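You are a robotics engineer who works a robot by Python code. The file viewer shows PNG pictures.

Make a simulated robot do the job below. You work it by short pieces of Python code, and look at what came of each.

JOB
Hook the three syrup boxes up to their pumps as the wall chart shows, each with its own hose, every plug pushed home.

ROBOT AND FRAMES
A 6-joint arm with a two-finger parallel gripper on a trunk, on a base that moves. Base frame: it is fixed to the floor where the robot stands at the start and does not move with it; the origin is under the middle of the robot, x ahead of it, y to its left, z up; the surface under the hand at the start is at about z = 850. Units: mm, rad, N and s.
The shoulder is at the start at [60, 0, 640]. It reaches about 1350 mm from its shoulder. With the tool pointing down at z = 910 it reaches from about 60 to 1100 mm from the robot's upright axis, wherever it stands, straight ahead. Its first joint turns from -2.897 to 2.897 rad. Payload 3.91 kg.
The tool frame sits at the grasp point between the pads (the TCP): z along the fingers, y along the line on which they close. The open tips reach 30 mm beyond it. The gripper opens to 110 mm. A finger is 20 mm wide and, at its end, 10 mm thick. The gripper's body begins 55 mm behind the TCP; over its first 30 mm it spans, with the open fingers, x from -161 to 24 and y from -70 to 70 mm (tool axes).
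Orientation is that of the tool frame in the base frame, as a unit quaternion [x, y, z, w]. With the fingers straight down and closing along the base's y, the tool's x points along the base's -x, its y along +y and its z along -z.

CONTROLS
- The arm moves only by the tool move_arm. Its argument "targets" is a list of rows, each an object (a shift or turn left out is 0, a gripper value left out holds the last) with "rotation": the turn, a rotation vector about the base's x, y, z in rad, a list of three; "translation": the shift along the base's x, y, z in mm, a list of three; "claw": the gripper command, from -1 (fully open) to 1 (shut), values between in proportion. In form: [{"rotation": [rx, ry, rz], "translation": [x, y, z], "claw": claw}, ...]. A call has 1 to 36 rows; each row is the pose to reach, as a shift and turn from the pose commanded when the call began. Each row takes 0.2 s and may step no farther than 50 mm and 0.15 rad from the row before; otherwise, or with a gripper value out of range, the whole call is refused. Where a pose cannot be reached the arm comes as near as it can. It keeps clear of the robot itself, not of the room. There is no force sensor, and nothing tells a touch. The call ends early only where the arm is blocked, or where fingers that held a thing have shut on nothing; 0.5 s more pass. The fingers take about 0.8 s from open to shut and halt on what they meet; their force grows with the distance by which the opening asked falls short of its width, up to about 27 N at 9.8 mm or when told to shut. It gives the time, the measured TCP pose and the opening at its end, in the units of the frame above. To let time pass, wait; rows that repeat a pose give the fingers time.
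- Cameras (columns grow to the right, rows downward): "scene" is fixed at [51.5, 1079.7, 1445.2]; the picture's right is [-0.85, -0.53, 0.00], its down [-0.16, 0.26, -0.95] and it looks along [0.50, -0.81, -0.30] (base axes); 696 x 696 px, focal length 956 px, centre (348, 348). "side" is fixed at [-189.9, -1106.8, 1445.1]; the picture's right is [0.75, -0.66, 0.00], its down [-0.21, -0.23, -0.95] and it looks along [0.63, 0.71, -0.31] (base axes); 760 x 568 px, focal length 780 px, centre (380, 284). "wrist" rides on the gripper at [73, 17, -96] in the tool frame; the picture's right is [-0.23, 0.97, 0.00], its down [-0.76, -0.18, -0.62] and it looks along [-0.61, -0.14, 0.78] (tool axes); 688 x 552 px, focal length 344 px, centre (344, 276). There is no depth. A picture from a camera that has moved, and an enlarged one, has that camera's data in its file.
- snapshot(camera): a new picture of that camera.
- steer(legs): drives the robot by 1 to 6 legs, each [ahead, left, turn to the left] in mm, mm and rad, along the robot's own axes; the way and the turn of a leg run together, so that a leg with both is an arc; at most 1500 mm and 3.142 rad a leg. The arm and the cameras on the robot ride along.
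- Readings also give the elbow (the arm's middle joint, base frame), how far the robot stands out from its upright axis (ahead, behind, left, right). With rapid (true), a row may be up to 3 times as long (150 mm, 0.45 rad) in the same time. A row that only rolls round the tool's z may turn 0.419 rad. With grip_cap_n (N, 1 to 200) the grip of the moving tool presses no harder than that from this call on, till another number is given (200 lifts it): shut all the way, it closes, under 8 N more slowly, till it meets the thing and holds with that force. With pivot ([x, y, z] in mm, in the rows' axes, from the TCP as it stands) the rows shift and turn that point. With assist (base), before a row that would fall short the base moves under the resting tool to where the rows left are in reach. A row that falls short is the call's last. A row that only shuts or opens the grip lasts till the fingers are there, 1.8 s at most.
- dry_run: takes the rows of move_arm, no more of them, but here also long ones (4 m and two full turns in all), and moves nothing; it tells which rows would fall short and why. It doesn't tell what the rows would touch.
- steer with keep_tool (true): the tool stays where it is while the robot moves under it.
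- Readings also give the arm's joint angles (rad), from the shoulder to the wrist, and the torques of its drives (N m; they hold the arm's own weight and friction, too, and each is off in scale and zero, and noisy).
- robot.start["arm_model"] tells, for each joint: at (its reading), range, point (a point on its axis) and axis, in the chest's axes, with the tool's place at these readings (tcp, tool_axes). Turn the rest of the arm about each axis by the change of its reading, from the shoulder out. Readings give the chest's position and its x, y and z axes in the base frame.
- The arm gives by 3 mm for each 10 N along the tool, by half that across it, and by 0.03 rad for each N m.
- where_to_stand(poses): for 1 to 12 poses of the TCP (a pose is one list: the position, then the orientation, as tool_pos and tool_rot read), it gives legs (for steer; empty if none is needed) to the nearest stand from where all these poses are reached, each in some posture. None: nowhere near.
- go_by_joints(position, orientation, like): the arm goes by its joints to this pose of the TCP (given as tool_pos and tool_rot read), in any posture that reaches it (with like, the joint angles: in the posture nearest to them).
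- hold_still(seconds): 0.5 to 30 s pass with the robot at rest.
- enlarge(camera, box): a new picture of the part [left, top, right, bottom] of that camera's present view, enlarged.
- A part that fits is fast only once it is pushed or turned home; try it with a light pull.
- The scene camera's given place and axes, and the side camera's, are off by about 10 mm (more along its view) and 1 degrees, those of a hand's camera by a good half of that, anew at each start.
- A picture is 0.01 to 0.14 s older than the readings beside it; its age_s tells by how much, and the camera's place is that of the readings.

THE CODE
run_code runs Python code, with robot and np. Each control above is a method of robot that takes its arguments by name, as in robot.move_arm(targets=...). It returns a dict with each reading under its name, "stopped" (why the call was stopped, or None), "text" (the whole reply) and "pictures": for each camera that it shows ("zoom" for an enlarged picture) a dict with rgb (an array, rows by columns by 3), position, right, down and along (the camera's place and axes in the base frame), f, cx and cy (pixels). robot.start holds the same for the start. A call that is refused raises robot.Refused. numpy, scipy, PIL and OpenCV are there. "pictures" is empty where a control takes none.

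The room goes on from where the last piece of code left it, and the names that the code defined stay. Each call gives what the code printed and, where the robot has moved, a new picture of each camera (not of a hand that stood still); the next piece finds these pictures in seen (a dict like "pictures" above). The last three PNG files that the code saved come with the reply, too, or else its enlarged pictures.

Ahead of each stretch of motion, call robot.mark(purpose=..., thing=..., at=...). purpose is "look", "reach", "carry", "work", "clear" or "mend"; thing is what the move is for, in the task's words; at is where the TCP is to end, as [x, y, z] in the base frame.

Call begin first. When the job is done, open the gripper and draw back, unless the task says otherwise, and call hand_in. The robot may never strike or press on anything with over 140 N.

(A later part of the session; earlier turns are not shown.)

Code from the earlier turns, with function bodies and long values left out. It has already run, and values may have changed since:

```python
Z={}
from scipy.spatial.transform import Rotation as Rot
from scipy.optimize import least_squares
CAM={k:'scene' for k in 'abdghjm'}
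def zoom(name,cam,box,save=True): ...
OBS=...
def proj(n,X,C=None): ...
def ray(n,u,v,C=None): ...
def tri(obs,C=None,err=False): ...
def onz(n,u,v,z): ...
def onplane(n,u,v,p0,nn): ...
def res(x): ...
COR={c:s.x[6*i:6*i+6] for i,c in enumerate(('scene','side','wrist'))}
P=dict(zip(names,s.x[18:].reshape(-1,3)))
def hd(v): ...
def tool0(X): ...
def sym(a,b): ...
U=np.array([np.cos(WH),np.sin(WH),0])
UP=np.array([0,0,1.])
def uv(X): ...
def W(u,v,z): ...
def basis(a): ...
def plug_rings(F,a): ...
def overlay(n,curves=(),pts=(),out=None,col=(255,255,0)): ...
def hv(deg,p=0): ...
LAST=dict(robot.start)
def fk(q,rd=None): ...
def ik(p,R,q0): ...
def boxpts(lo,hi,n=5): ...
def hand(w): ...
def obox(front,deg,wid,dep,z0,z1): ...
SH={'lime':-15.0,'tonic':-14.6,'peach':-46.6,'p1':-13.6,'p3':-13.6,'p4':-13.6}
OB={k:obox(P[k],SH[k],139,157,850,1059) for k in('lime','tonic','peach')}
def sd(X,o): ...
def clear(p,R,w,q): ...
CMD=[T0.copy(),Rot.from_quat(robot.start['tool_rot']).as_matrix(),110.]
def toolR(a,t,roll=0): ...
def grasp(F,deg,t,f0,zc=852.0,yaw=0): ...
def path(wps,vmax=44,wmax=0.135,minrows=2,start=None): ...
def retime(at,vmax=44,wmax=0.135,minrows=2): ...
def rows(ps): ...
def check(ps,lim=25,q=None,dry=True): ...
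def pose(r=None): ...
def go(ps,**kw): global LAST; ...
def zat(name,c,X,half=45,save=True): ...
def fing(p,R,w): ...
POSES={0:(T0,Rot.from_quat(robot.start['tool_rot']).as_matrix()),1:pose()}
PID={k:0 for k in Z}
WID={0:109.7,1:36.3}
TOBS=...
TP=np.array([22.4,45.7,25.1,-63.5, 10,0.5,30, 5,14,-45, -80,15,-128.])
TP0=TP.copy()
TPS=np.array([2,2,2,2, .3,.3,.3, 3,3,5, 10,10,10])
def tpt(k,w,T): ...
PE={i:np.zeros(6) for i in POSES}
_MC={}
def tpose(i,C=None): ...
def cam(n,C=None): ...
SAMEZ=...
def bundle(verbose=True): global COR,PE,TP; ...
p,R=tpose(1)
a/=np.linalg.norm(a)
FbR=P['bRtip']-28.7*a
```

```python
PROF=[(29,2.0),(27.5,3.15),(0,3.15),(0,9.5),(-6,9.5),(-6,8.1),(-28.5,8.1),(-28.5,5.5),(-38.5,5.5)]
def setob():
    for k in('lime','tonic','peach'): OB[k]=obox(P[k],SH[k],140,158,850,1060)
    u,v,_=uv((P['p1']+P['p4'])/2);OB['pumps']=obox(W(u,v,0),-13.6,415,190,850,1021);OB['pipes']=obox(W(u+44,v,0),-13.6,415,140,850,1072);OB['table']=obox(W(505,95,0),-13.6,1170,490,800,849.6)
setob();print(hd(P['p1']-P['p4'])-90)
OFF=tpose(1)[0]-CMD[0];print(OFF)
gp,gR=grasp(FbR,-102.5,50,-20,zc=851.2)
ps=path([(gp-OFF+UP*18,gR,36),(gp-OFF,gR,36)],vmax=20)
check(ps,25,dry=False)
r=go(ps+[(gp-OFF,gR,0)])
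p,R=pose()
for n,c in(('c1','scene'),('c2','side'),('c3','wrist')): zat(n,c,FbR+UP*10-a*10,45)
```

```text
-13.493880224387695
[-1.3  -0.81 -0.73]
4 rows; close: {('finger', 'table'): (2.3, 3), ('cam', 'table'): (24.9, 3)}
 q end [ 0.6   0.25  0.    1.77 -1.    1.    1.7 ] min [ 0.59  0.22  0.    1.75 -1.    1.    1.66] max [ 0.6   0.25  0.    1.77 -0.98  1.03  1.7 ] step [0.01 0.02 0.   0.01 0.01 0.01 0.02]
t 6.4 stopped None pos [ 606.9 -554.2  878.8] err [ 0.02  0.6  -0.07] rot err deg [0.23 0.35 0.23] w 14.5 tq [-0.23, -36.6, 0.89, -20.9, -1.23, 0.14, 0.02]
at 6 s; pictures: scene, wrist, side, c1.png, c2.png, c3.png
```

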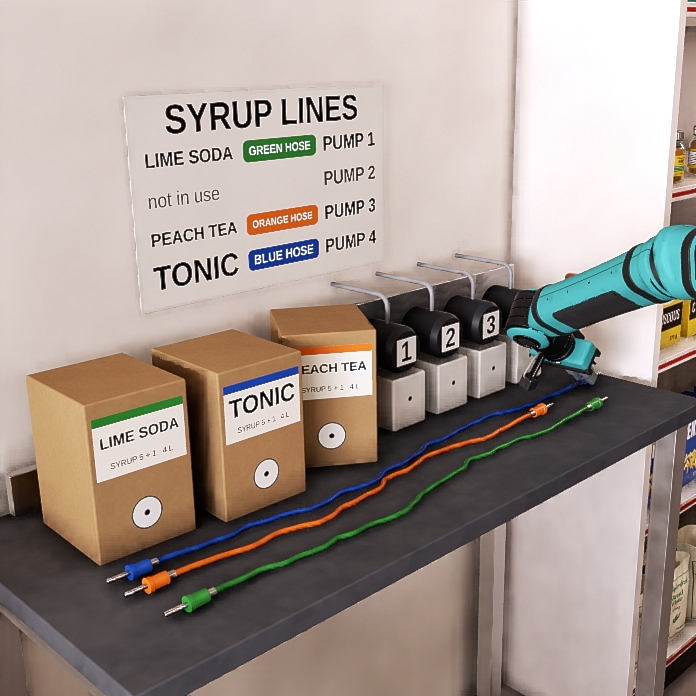

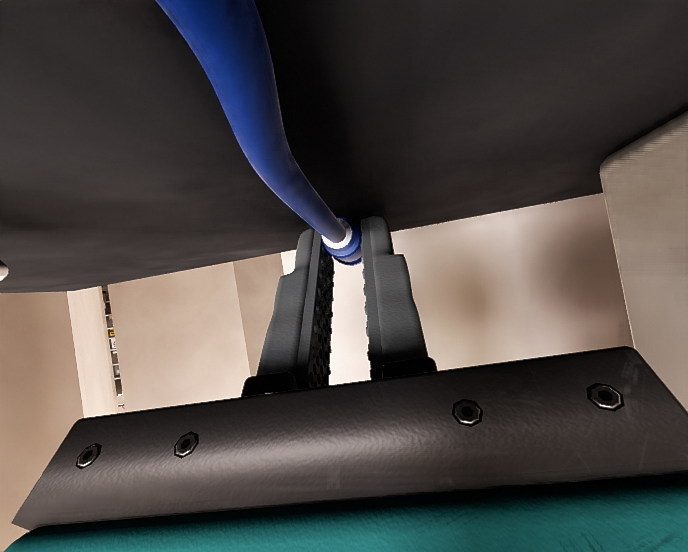

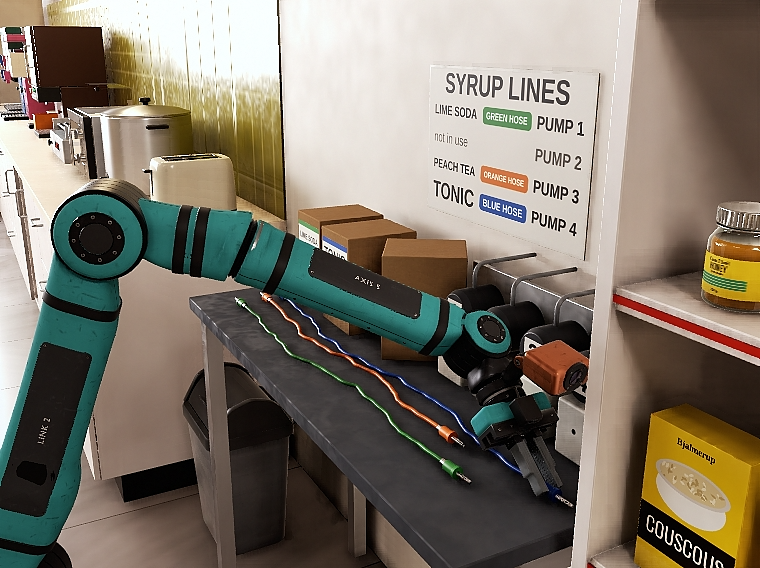

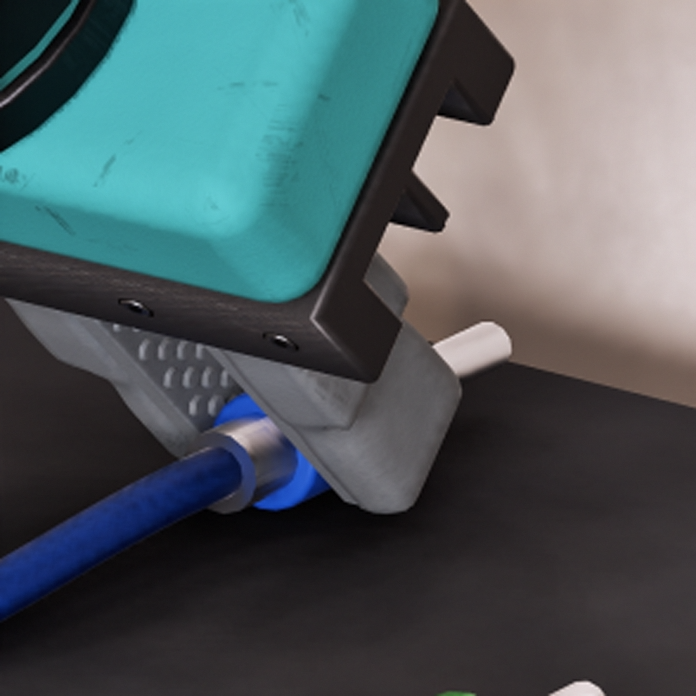

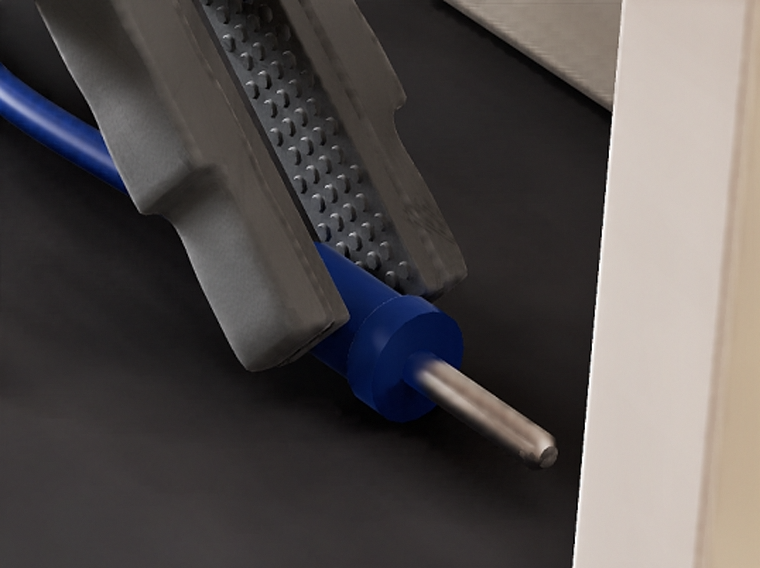

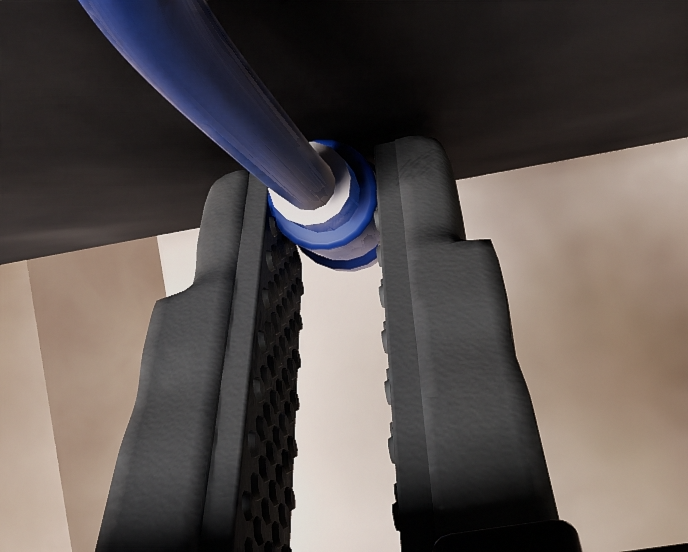

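```python
def inhand(X): p,R=pose();return (X-p)@R
tip,e1=tri([('c1',498,340),('c2',547,457)],err=True);end,e2=tri([('c1',227,469),('c3',309,184)],err=True)
print(tip,e1,end,e2,inhand(tip),inhand(end),np.linalg.norm(tip-end))
tipT=inhand(tip);endT=inhand(end);tipT[1]=0;endT[1]=0;aT=(tipT-endT)/np.linalg.norm(tipT-endT);tt=np.degrees(np.arctan2(aT[2],-aT[0]));print('tilt',tt)
def at_sock(k,gap,t,roll=0,d=(0,0)):
    a=hv(SH[k]);R=toolR(a,t,roll);return P[k]-a*gap+d[0]*np.cross(UP,a)+d[1]*UP-R@tipT,R
for k in('p1','p3','p4'):SH[k]=-13.5
ip,iR=at_sock('p4',6,50)
ps=path([(CMD[0]+UP*55,CMD[1],0),(ip-U*45+UP*8,toolR(hv(-25),50),0),(ip,iR,0)])
q=check(ps,30)
print(np.array([uv(p+R@tipT) for p,R,w in ps]))
check([(*at_sock('p4',-29,50),0)],40,q,False)
```

```text
[ 592.21 -619.77  859.37] [0.19, 0.19] [ 606.32 -555.35  858.07] [0.15, 0.15] [-28.47  -0.29  63.9 ] [15.04 -0.18 14.31] 65.9648080251971
tilt 48.733147719671564
14 rows; close: {('finger', 'table'): (17.8, 0)}
 q end [ 0.86  0.12  0.    1.85  0.91  0.6  -1.25] min [ 0.61  0.05  0.    1.76 -0.99  0.29 -1.25] max [0.86 0.23 0.   1.92 0.91 0.98 1.65] step [0.03 0.04 0.   0.03 0.4  0.11 0.48]
every row is in reach
[[ 723.65 -462.56  875.12]
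 [ 729.29 -458.73  886.67]
 [ 735.62 -453.54  893.32]
 [ 741.95 -447.37  897.58]
 [ 748.17 -440.27  900.48]
 [ 754.21 -432.29  902.45]
 [ 760.01 -423.54  903.71]
 [ 765.57 -414.1   904.39]
 [ 770.95 -404.1   904.56]
 [ 776.32 -393.67  904.25]
 [ 782.05 -382.98  903.43]
 [ 789.17 -372.27  901.99]
 [ 796.99 -364.89  900.32]
 [ 804.05 -361.53  898.96]]
1 rows; close: {('finger', 'pumps'): (8.5, 0), ('copper', 'pumps'): (30.6, 0), ('copper', 'pipes'): (38.3, 0)}
 q end [ 0.83  0.17  0.    1.79  0.89  0.59 -1.21] min [ 0.83  0.17  0.    1.79  0.89  0.59 -1.21] max [ 0.83  0.17  0.    1.79  0.89  0.59 -1.21] step
at 6 s; pictures: scene, wrist, side
```

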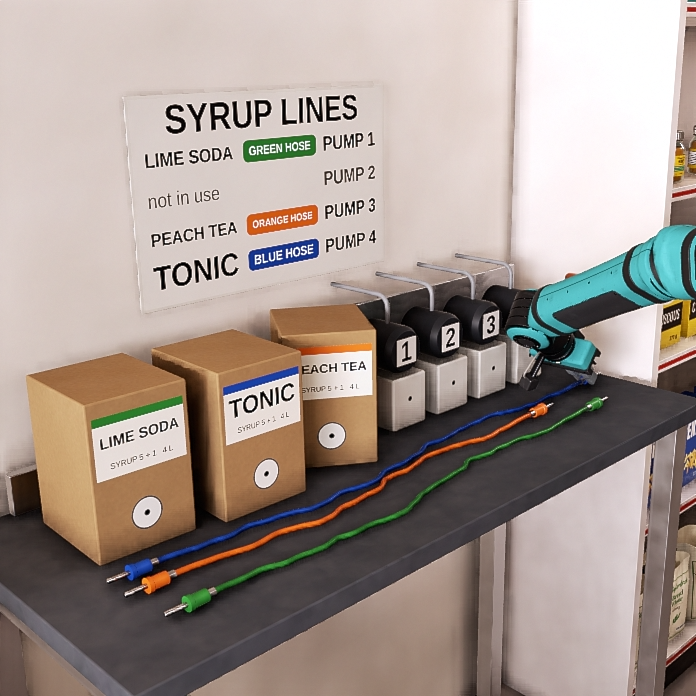

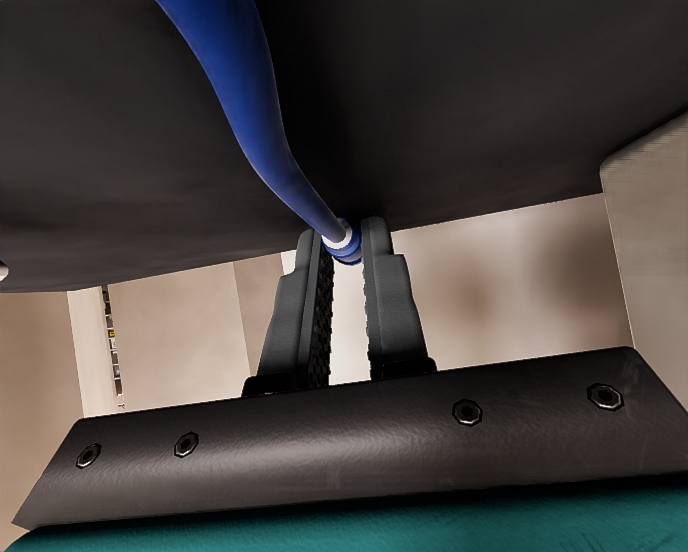

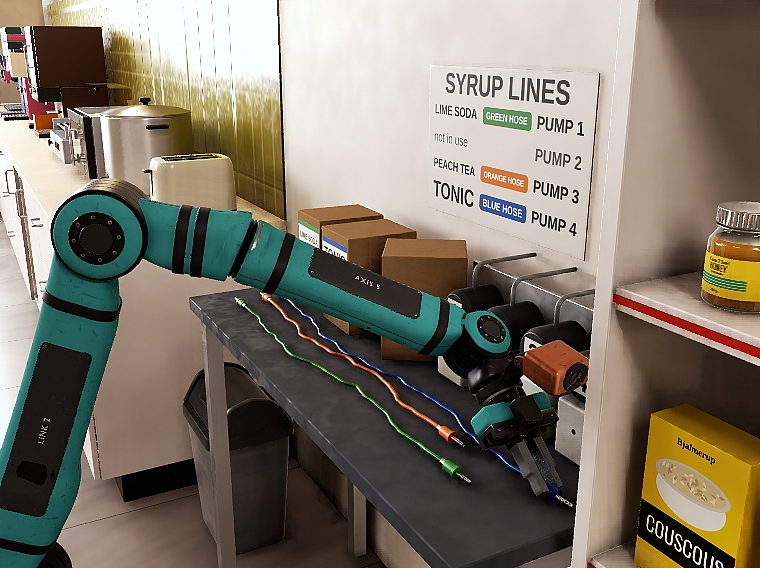

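```python
def retime(at,vmax=44,wmax=0.135,minrows=2,qmax=0.26):
    S=np.linspace(0,1,61);D=[at(s) for s in S];Q=[np.array(LAST['joint angles'])]
    for p,R,w in D: Q.append(ik(p,R,Q[-1]))
    dq=np.abs(np.diff(np.array(Q[1:]),axis=0)).max(1)
    c=np.r_[0,np.cumsum([max(np.linalg.norm(b[0]-a[0])/vmax,Rot.from_matrix(b[1]@a[1].T).magnitude()/wmax,j/qmax,1e-9) for a,b,j in zip(D[:-1],D[1:],dq)])]
    n=minrows
    while True:
        v=np.minimum(1,np.minimum(np.arange(1,n+1)/2.2,np.arange(n,0,-1)/2.8))
        if v.sum()>=c[-1]: break
        n+=1
    return [at(np.interp(x,c,S)) for x in np.cumsum(v)/v.sum()*c[-1]]
ip,iR=at_sock('p4',6,48.7)
ps=path([(CMD[0]+UP*60,toolR(hv(-98),44),0),(ip-U*45+UP*12,toolR(hv(-25),41),0),(ip,iR,0)])
q=check(ps,30,dry=False)
robot.mark(purpose='carry',thing='blue hose plug to pump 4',at=[float(x) for x in ip])
r=go(ps)
def look3(pre,X,half=38,cams=('scene','side','wrist')):
    for i,c in enumerate(('scene','side','wrist')):
        if c in cams: zat(pre+str(i+1),c,X,half)
look3('d',P['p4']-U*28,42)
```

```text
15 rows; close: {('finger', 'table'): (16.5, 0)}
 q end [ 0.86  0.12  0.    1.84  0.86  0.61 -1.21] min [ 0.61  0.07  0.    1.76 -0.96  0.43 -1.21] max [0.86 0.23 0.   1.87 0.86 0.98 1.62] step [0.02 0.03 0.   0.02 0.19 0.09 0.25]
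t 10.0 stopped None pos [ 631.5 -525.4  921.9] err [-0.04 -0.53  2.15] rot err deg [ 0.06 -0.2  -0.33] w 14.6 tq [0.39, -31.24, 1.27, -22.16, 0.63, -0.26, -0.11]
at 13 s; pictures: scene, wrist, side, d1.png, d2.png, d3.png
```

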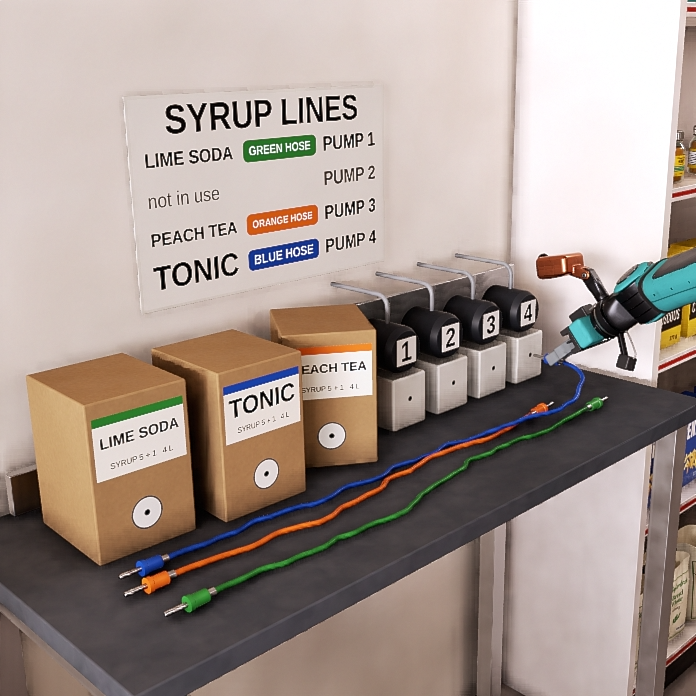

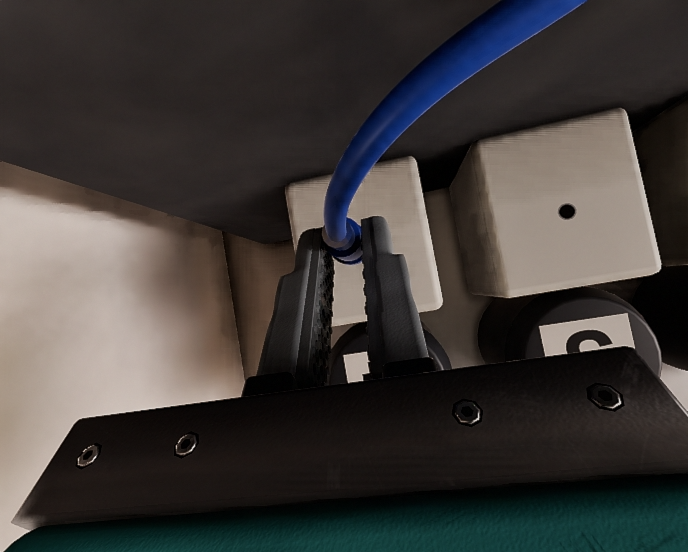

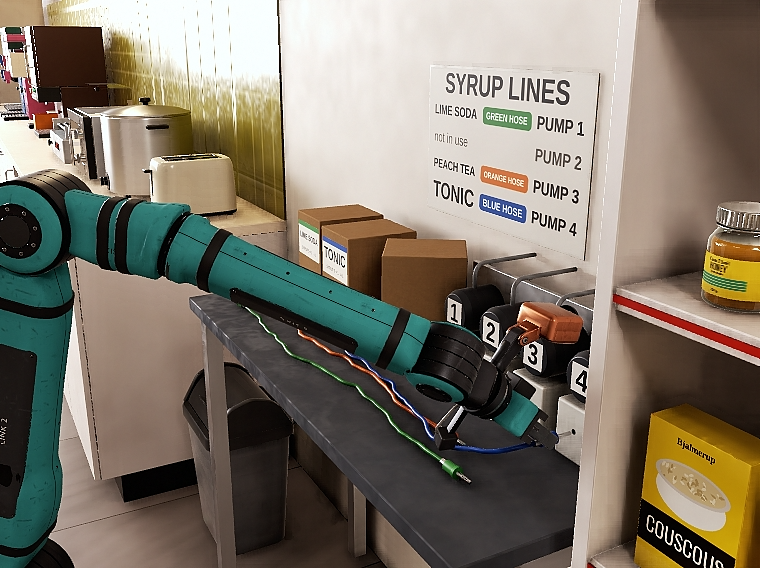

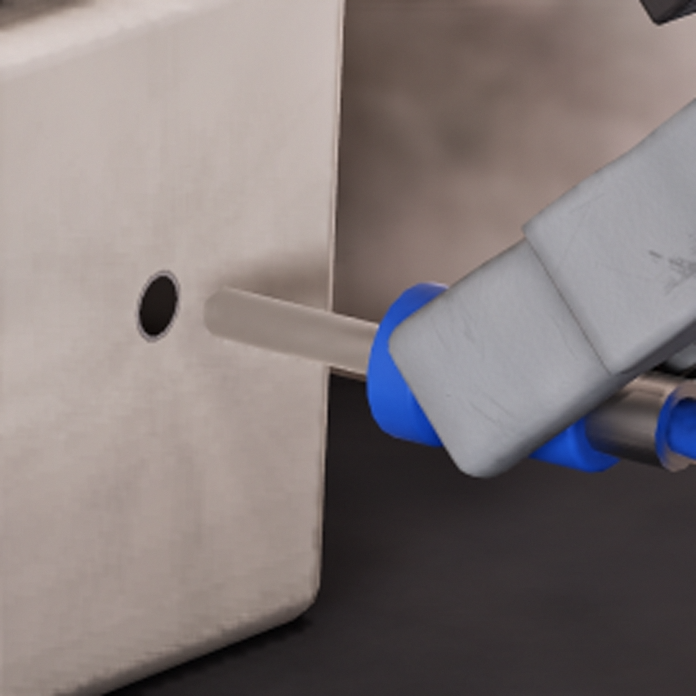

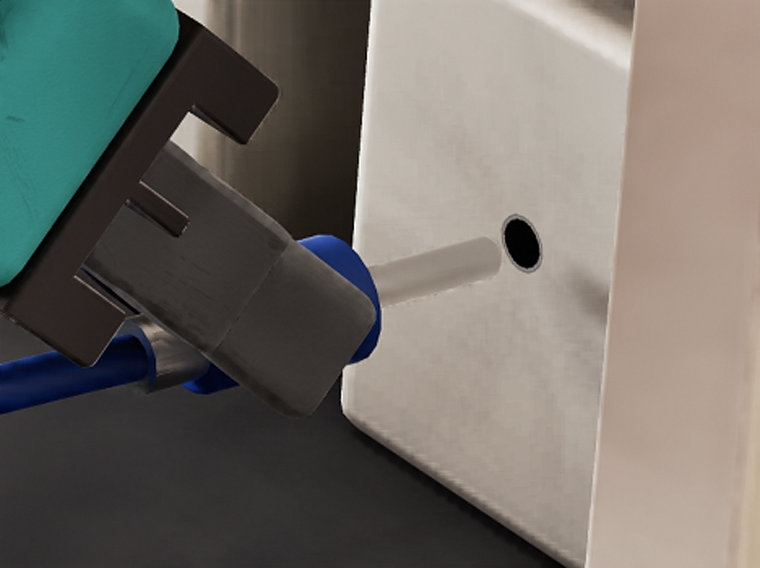

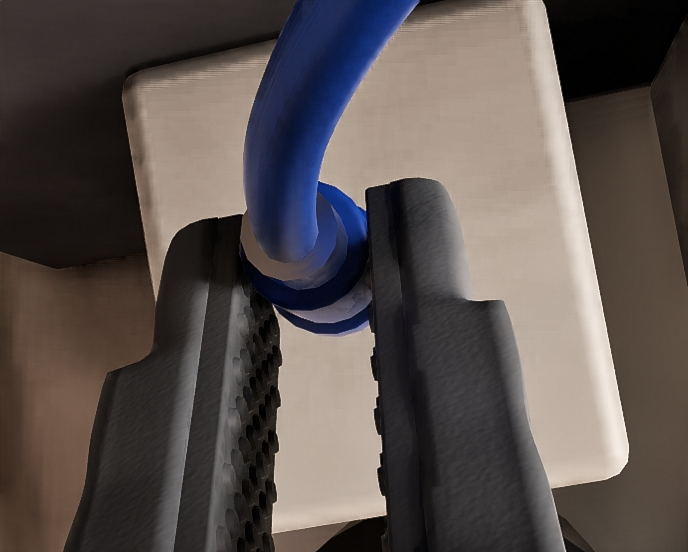

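```python
def rel(k,X): a,l,h=basis(hv(SH[k]));d=X-P[k];return np.array([d@a,d@l,d@h])
def ang(a): return round(hd(a),2),round(np.degrees(np.arcsin(a[2]/np.linalg.norm(a))),2)
hole,e0=tri([('d1',157.5,306),('d2',521.5,243.5)],err=True)
tip,e1=tri([('d1',214,309),('d2',492,255)],err=True);end,e2=tri([('d1',683,425),('d2',133,358),('d3',289,232)],err=True)
p,R=pose()
print(rel('p4',hole),e0,rel('p4',tip),e1,rel('p4',end),e2,ang(tip-end),'pred',rel('p4',p+R@tipT),rel('p4',p+R@endT))
a=(tip-end)/np.linalg.norm(tip-end)
for n in('d1','d2','d3'): overlay(n,plug_rings(tip-28.5*a,a)+[np.array([hole,hole-80*hv(SH['p4'])])])
```

```text
[-0.02  0.1  -0.11] [0.01, 0.01] [-7.21 -1.48  0.62] [0.08, 0.08] [-74.67  -0.63   1.02] [0.18, 0.38, 0.43] (np.float64(-14.22), np.float64(-0.34)) pred [-5.85 -0.87  2.36] [-71.82  -0.49   2.19]
at 13 s; pictures: ov_d1.png, ov_d2.png, ov_d3.png
```

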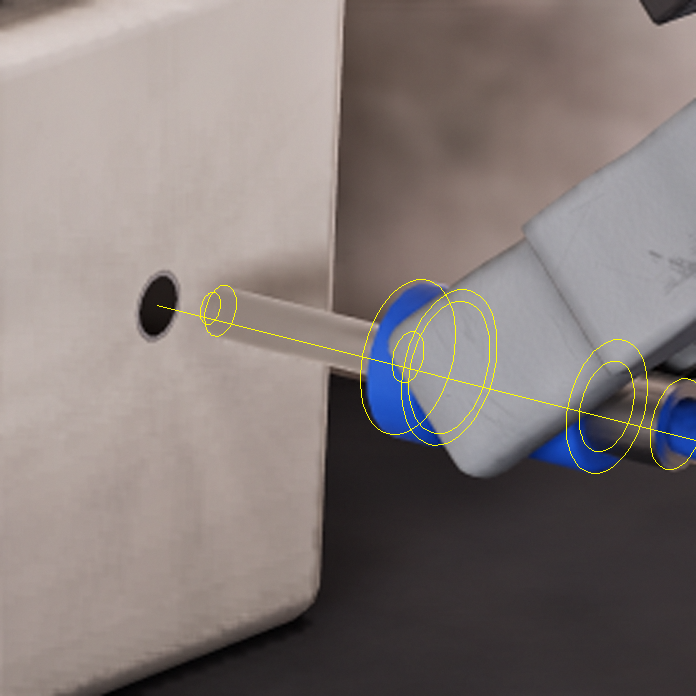

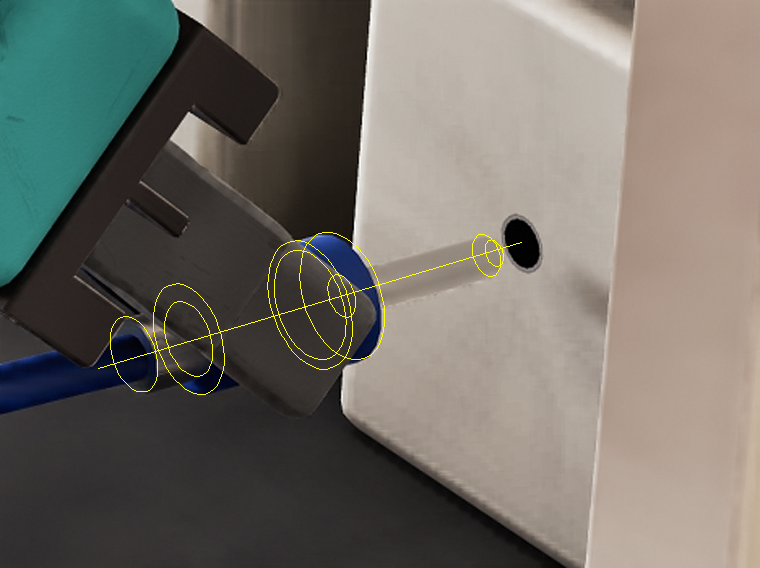

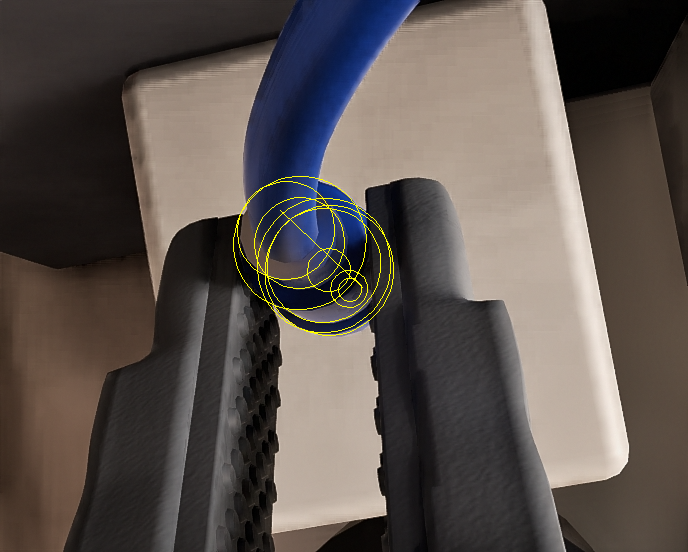

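```python
PROF=[(29.5,2.0),(28,3.1),(0,3.1),(0,9.5),(-6,9.5),(-6,8.1),(-28,8.1),(-28,5.6),(-38,5.6)]
def align(k,tip,a,hole=None):
    """commanded pose with the pin tip at the mouth, on the socket axis"""
    s=hv(SH[k]);c=np.cross(a/np.linalg.norm(a),s);D=Rot.from_rotvec(c).as_matrix();h=P[k] if hole is None else hole
    return h+D@(CMD[0]-tip),D@CMD[1],s
mp,mR,s=align('p4',tip-UP*0.1,hv(-14.0,0),hole)
robot.mark(purpose='work',thing='blue hose plug into pump 4',at=[float(x) for x in mp+s*31])
r=go([(mp+s*d,mR,0) for d in(-5,-2,1,5,10,15)])
look3('e',P['p4']-U*18,42)
```

```text
t 15.8 stopped None pos [ 652.2 -530.5  918.2] err [-1.14 -1.44 -0.92] rot err deg [ 0.31 -0.08  0.04] w 14.6 tq [-2.11, -31.22, 1.28, -21.58, 0.82, -0.28, -0.1]
at 16 s; pictures: scene, wrist, side, e1.png, e2.png, e3.png
```

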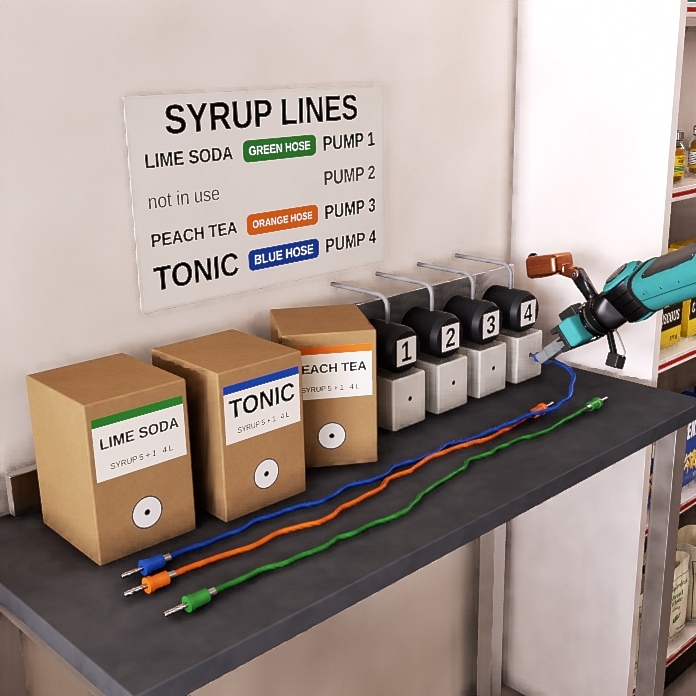

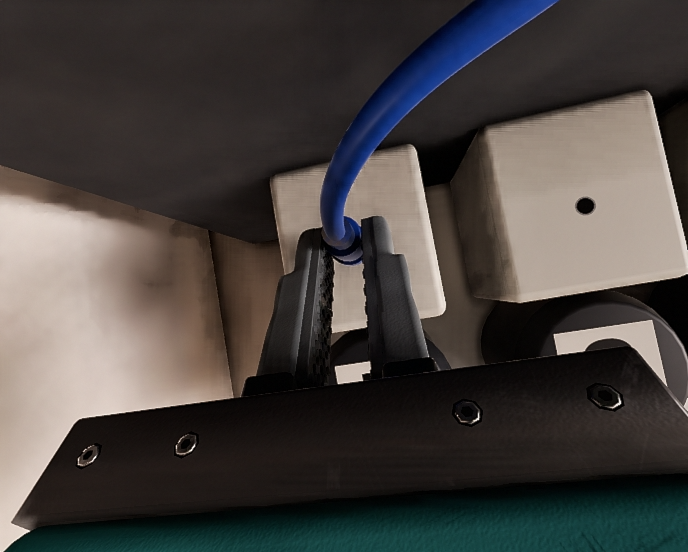

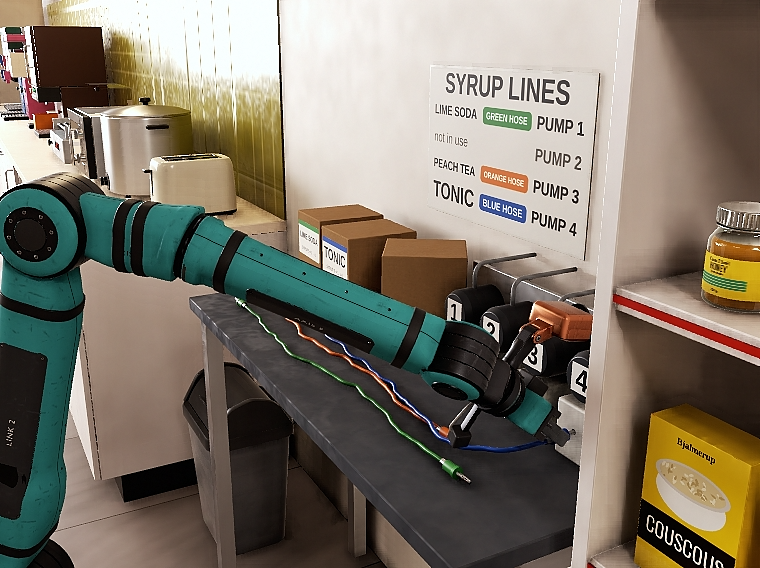

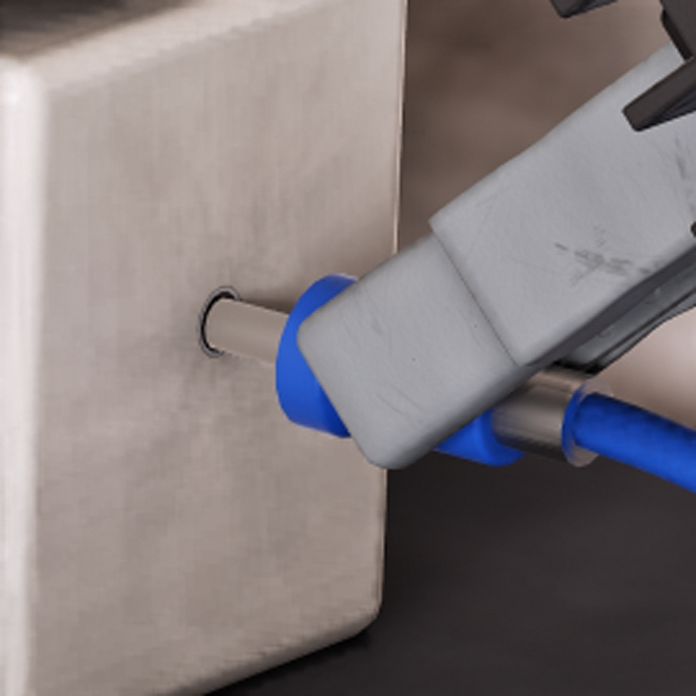

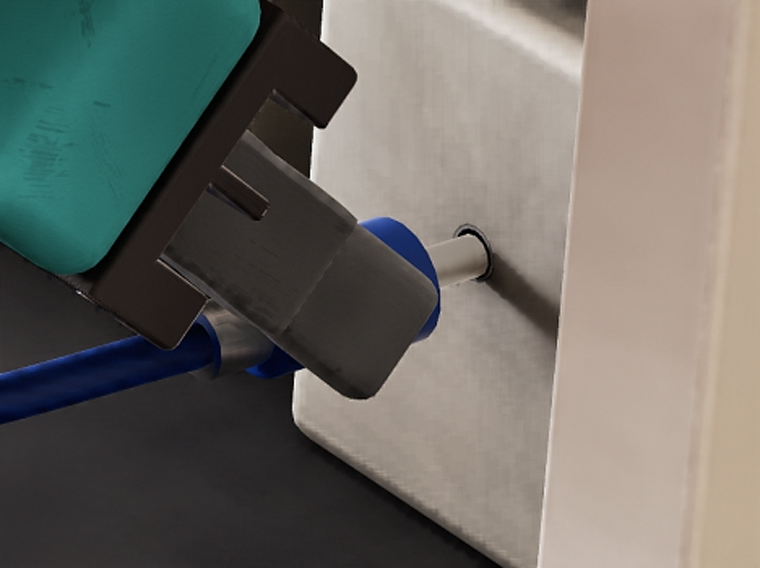

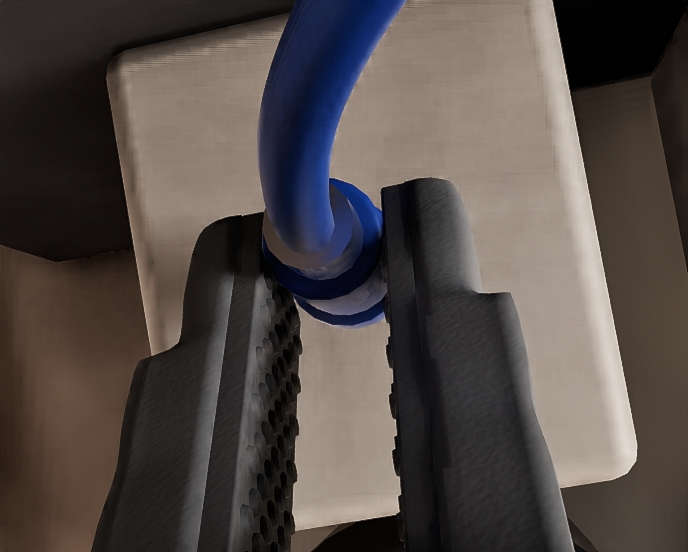

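```python
print(rel('p4',tri([('e1',591,421),('e2',195,342)])))
r=go([(mp+s*d,mR,0) for d in(20,25,29,32,34.5)])
look3('f',P['p4']-U*18,42)
```

```text
[-53.52  -0.28  -1.  ]
t 17.5 stopped None pos [ 668.6 -533.9  920.2] err [-3.7  -0.28  1.08] rot err deg [ 0.33  0.54 -0.12] w 14.6 tq [-5.64, -32.7, 1.35, -27.14, 2.32, -1.46, -0.23]
at 17 s; pictures: scene, wrist, side, f1.png, f2.png, f3.png
```

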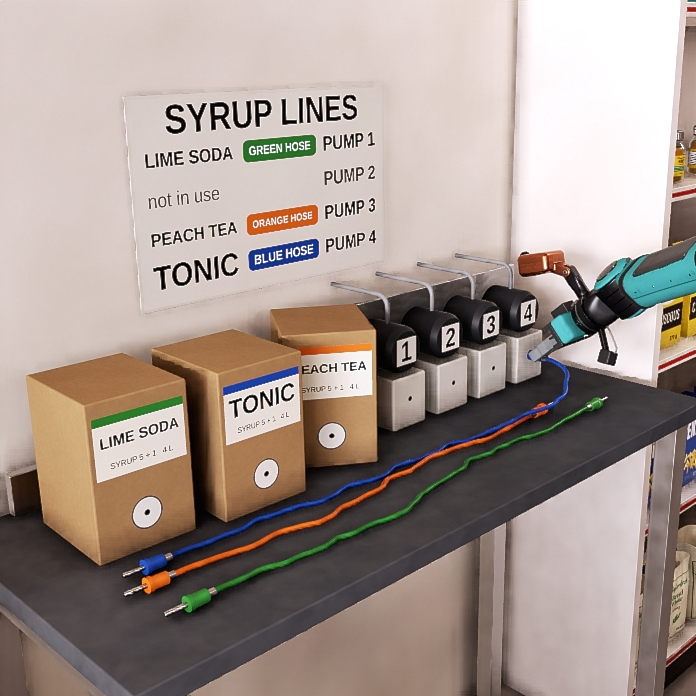

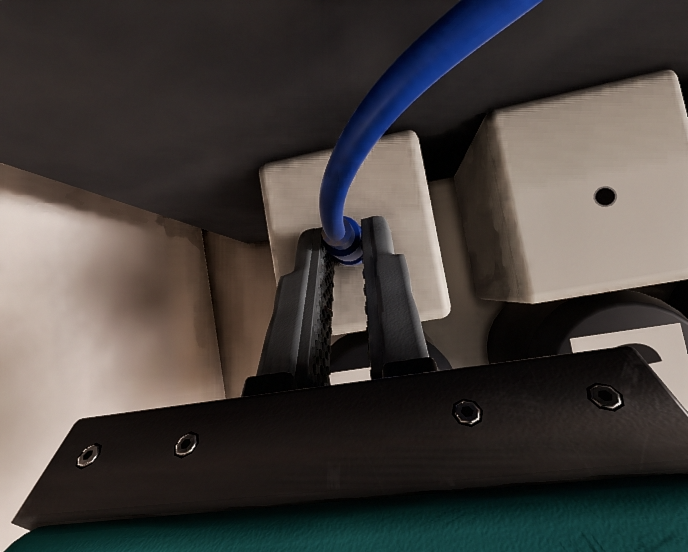

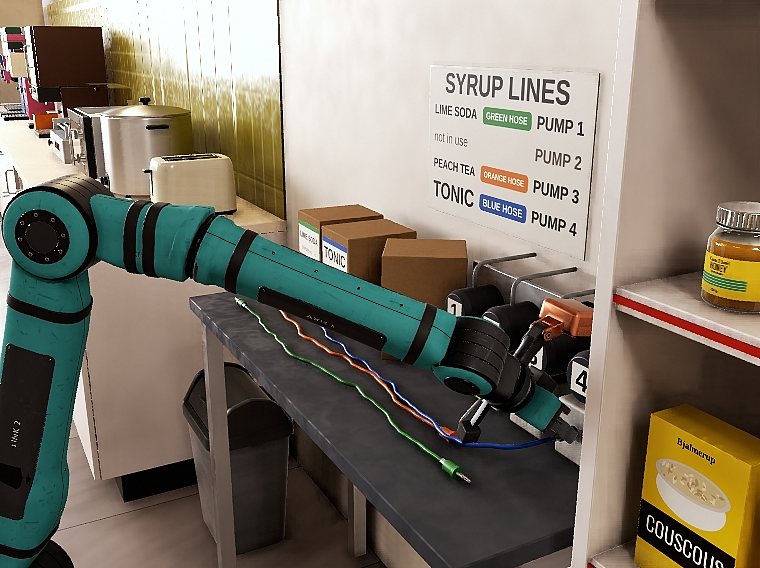

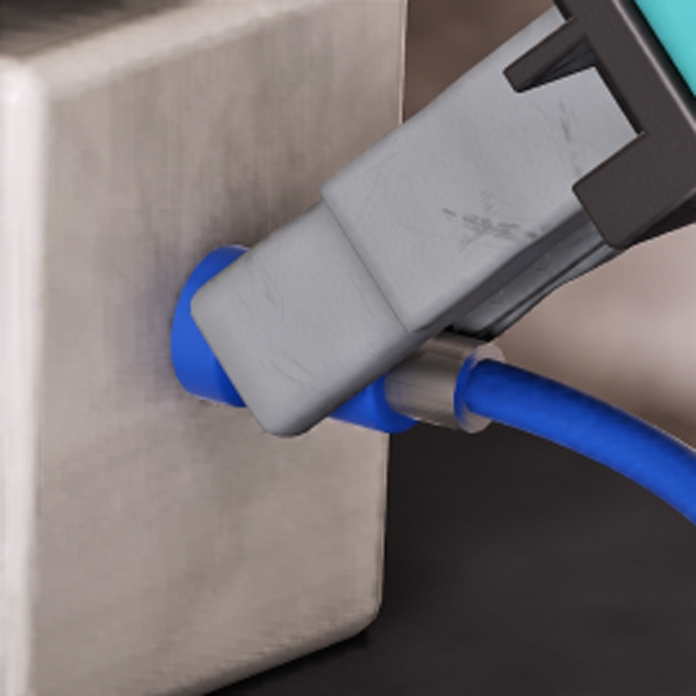

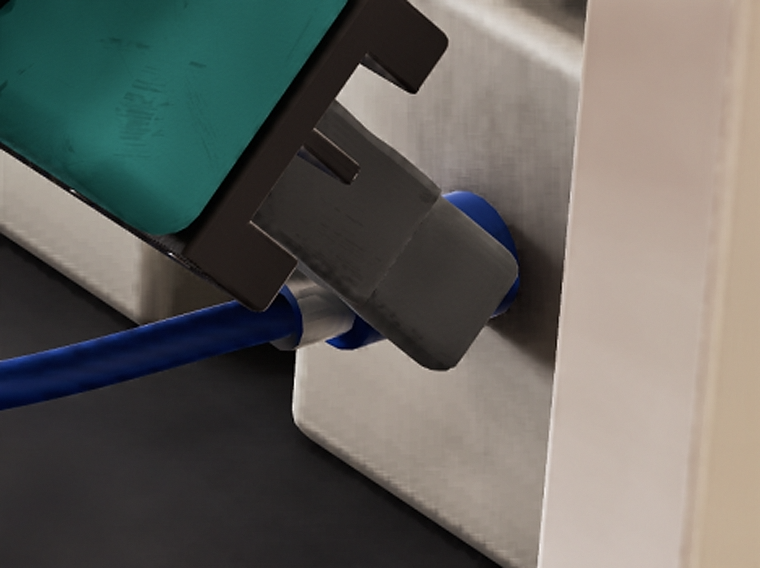

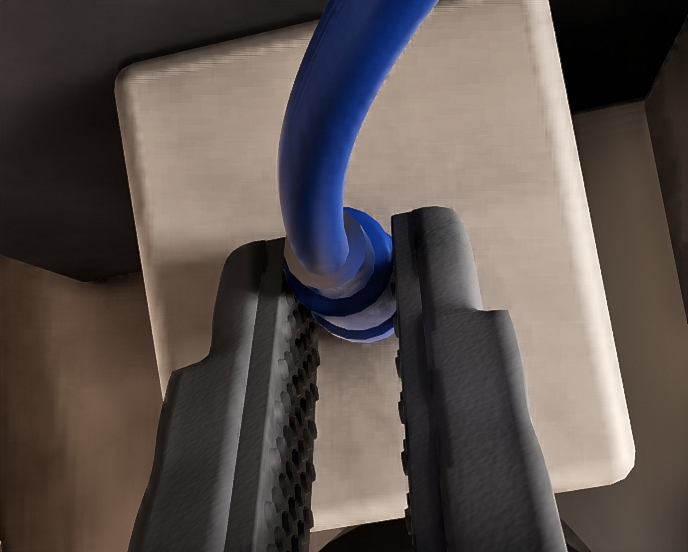

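```python
print(rel('p4',tri([('f1',484,388),('f2',277,317)])))
def force(t0,rd=None):
    rd=rd or LAST;q=rd['joint angles'];p,R,pts,axs=fk(q);c=p+R@np.array([0,0,32.]);idx=[0,1,3,4,5,6]
    J=np.array([np.cross(axs[i],c-pts[i])/1000 for i in idx]);dt=(np.array(rd['joint torques'])-t0)[idx];w=1/np.array([1.2,1.2,.8,.25,.2,.1])
    f=np.linalg.lstsq(J*w[:,None],dt*w,rcond=None)[0];return uv(f)
tq0=np.array([-2.11,-31.22,1.28,-21.58,0.82,-0.28,-0.1]);print('push',force(tq0))
overlay('f1',plug_rings(hole,s))
d=rel('p4',tri([('f1',484,388),('f2',277,317)]))[0]
if d>-39:
    robot.mark(purpose='work',thing='blue hose plug in pump 4, light pull',at=[float(x) for x in mp+s*27.5])
    r=go([(mp+s*d,mR,0) for d in(30.5,27.5)]);print('pull',force(tq0))
    look3('g',P['p4']-U*18,42,('scene','side'))
```

```text
[-38.19  -0.54  -0.51]
push [11.02 -0.34  4.52]
t 18.1 stopped None pos [ 668.1 -533.6  919.5] err [ 2.6  -1.62  0.38] rot err deg [-0.01 -0.04 -0.36] w 14.6 tq [-2.11, -34.23, 0.98, -19.5, -0.03, 1.0, 0.09]
pull [-9.23  3.44  0.65]
at 18 s; pictures: scene, wrist, side, ov_f1.png, g1.png, g2.png
```

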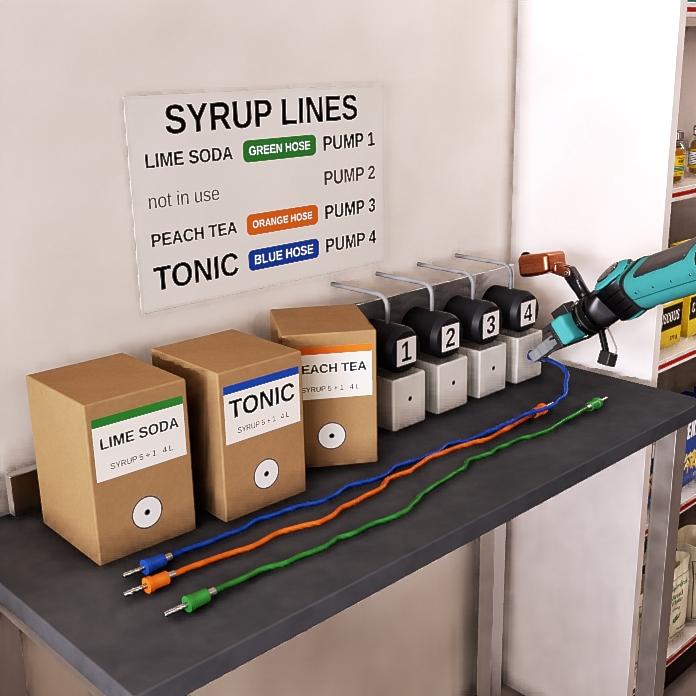

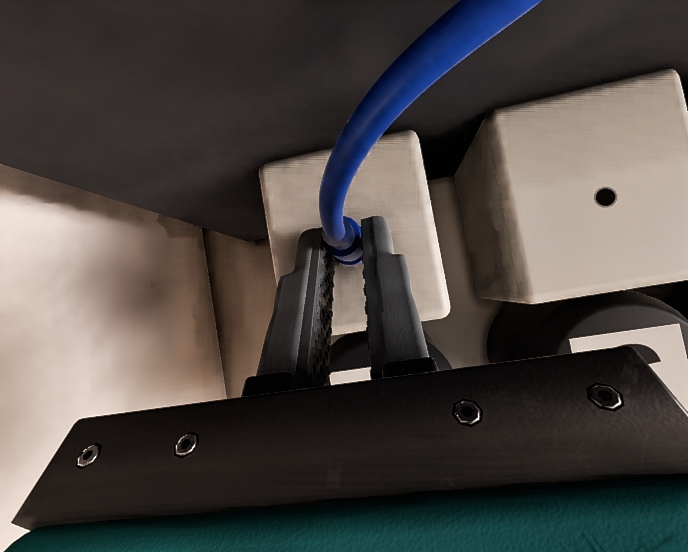

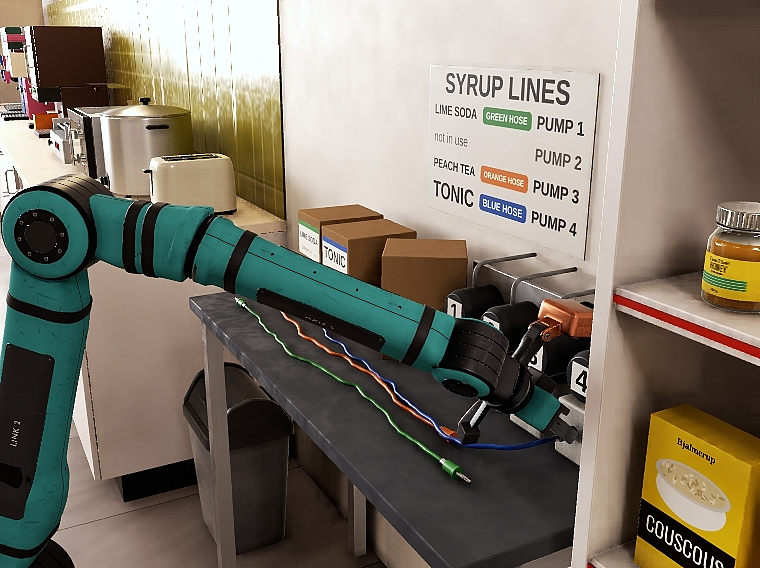

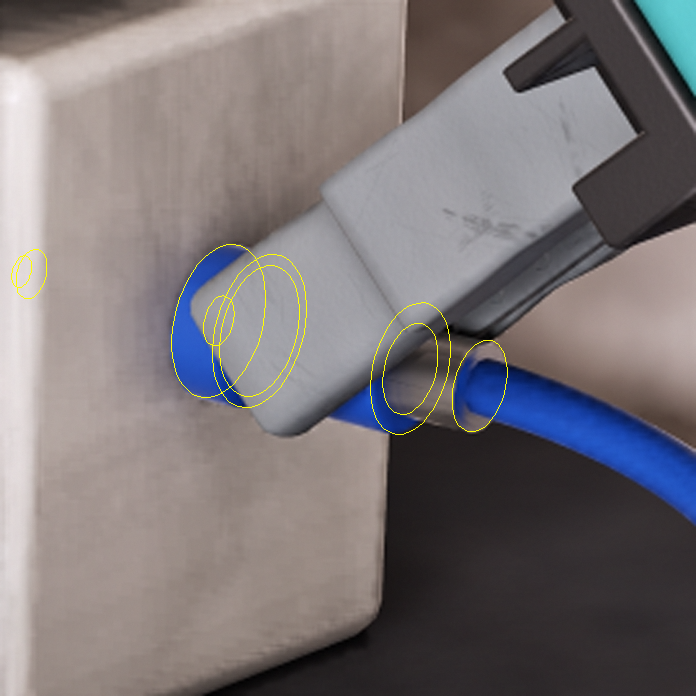

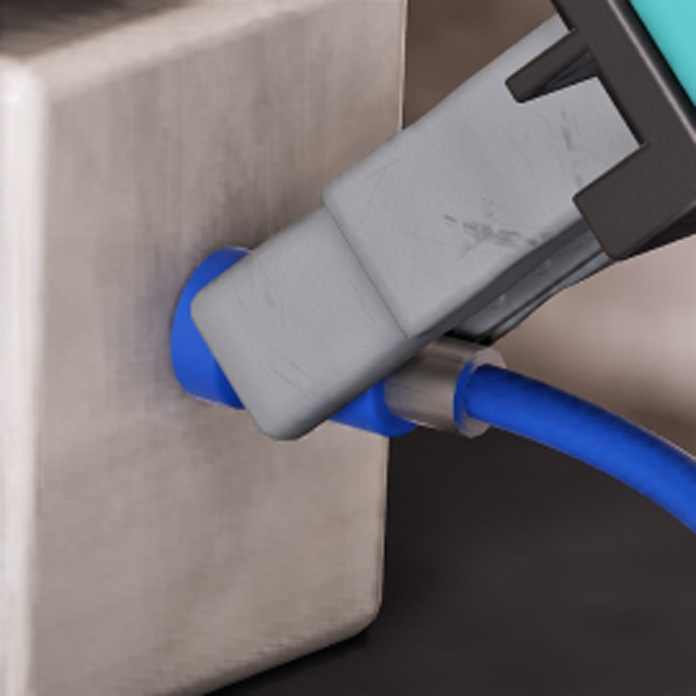

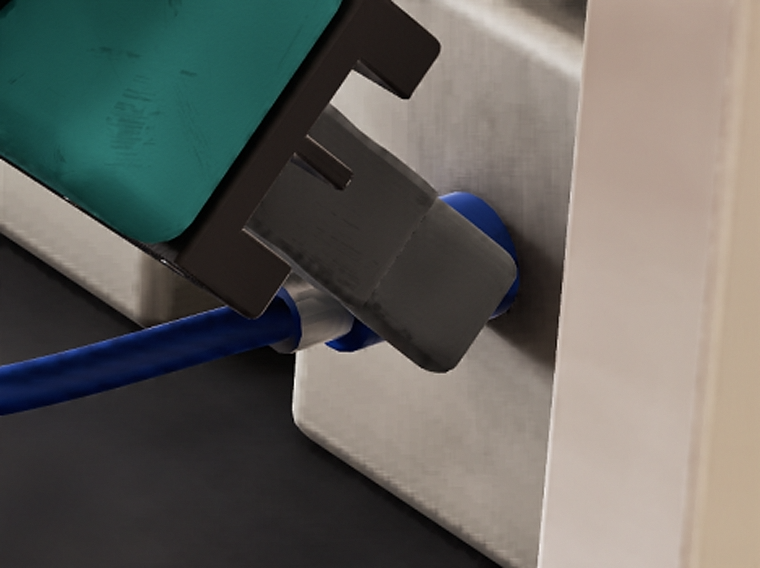

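```python
X=np.array([612,-380,860.])
zat('h1','scene',X,75);zat('h2','side',X,75);zat('h3','side',W(680,-100,855),130)
```

```text
at 18 s; pictures: h1.png, h2.png, h3.png
```

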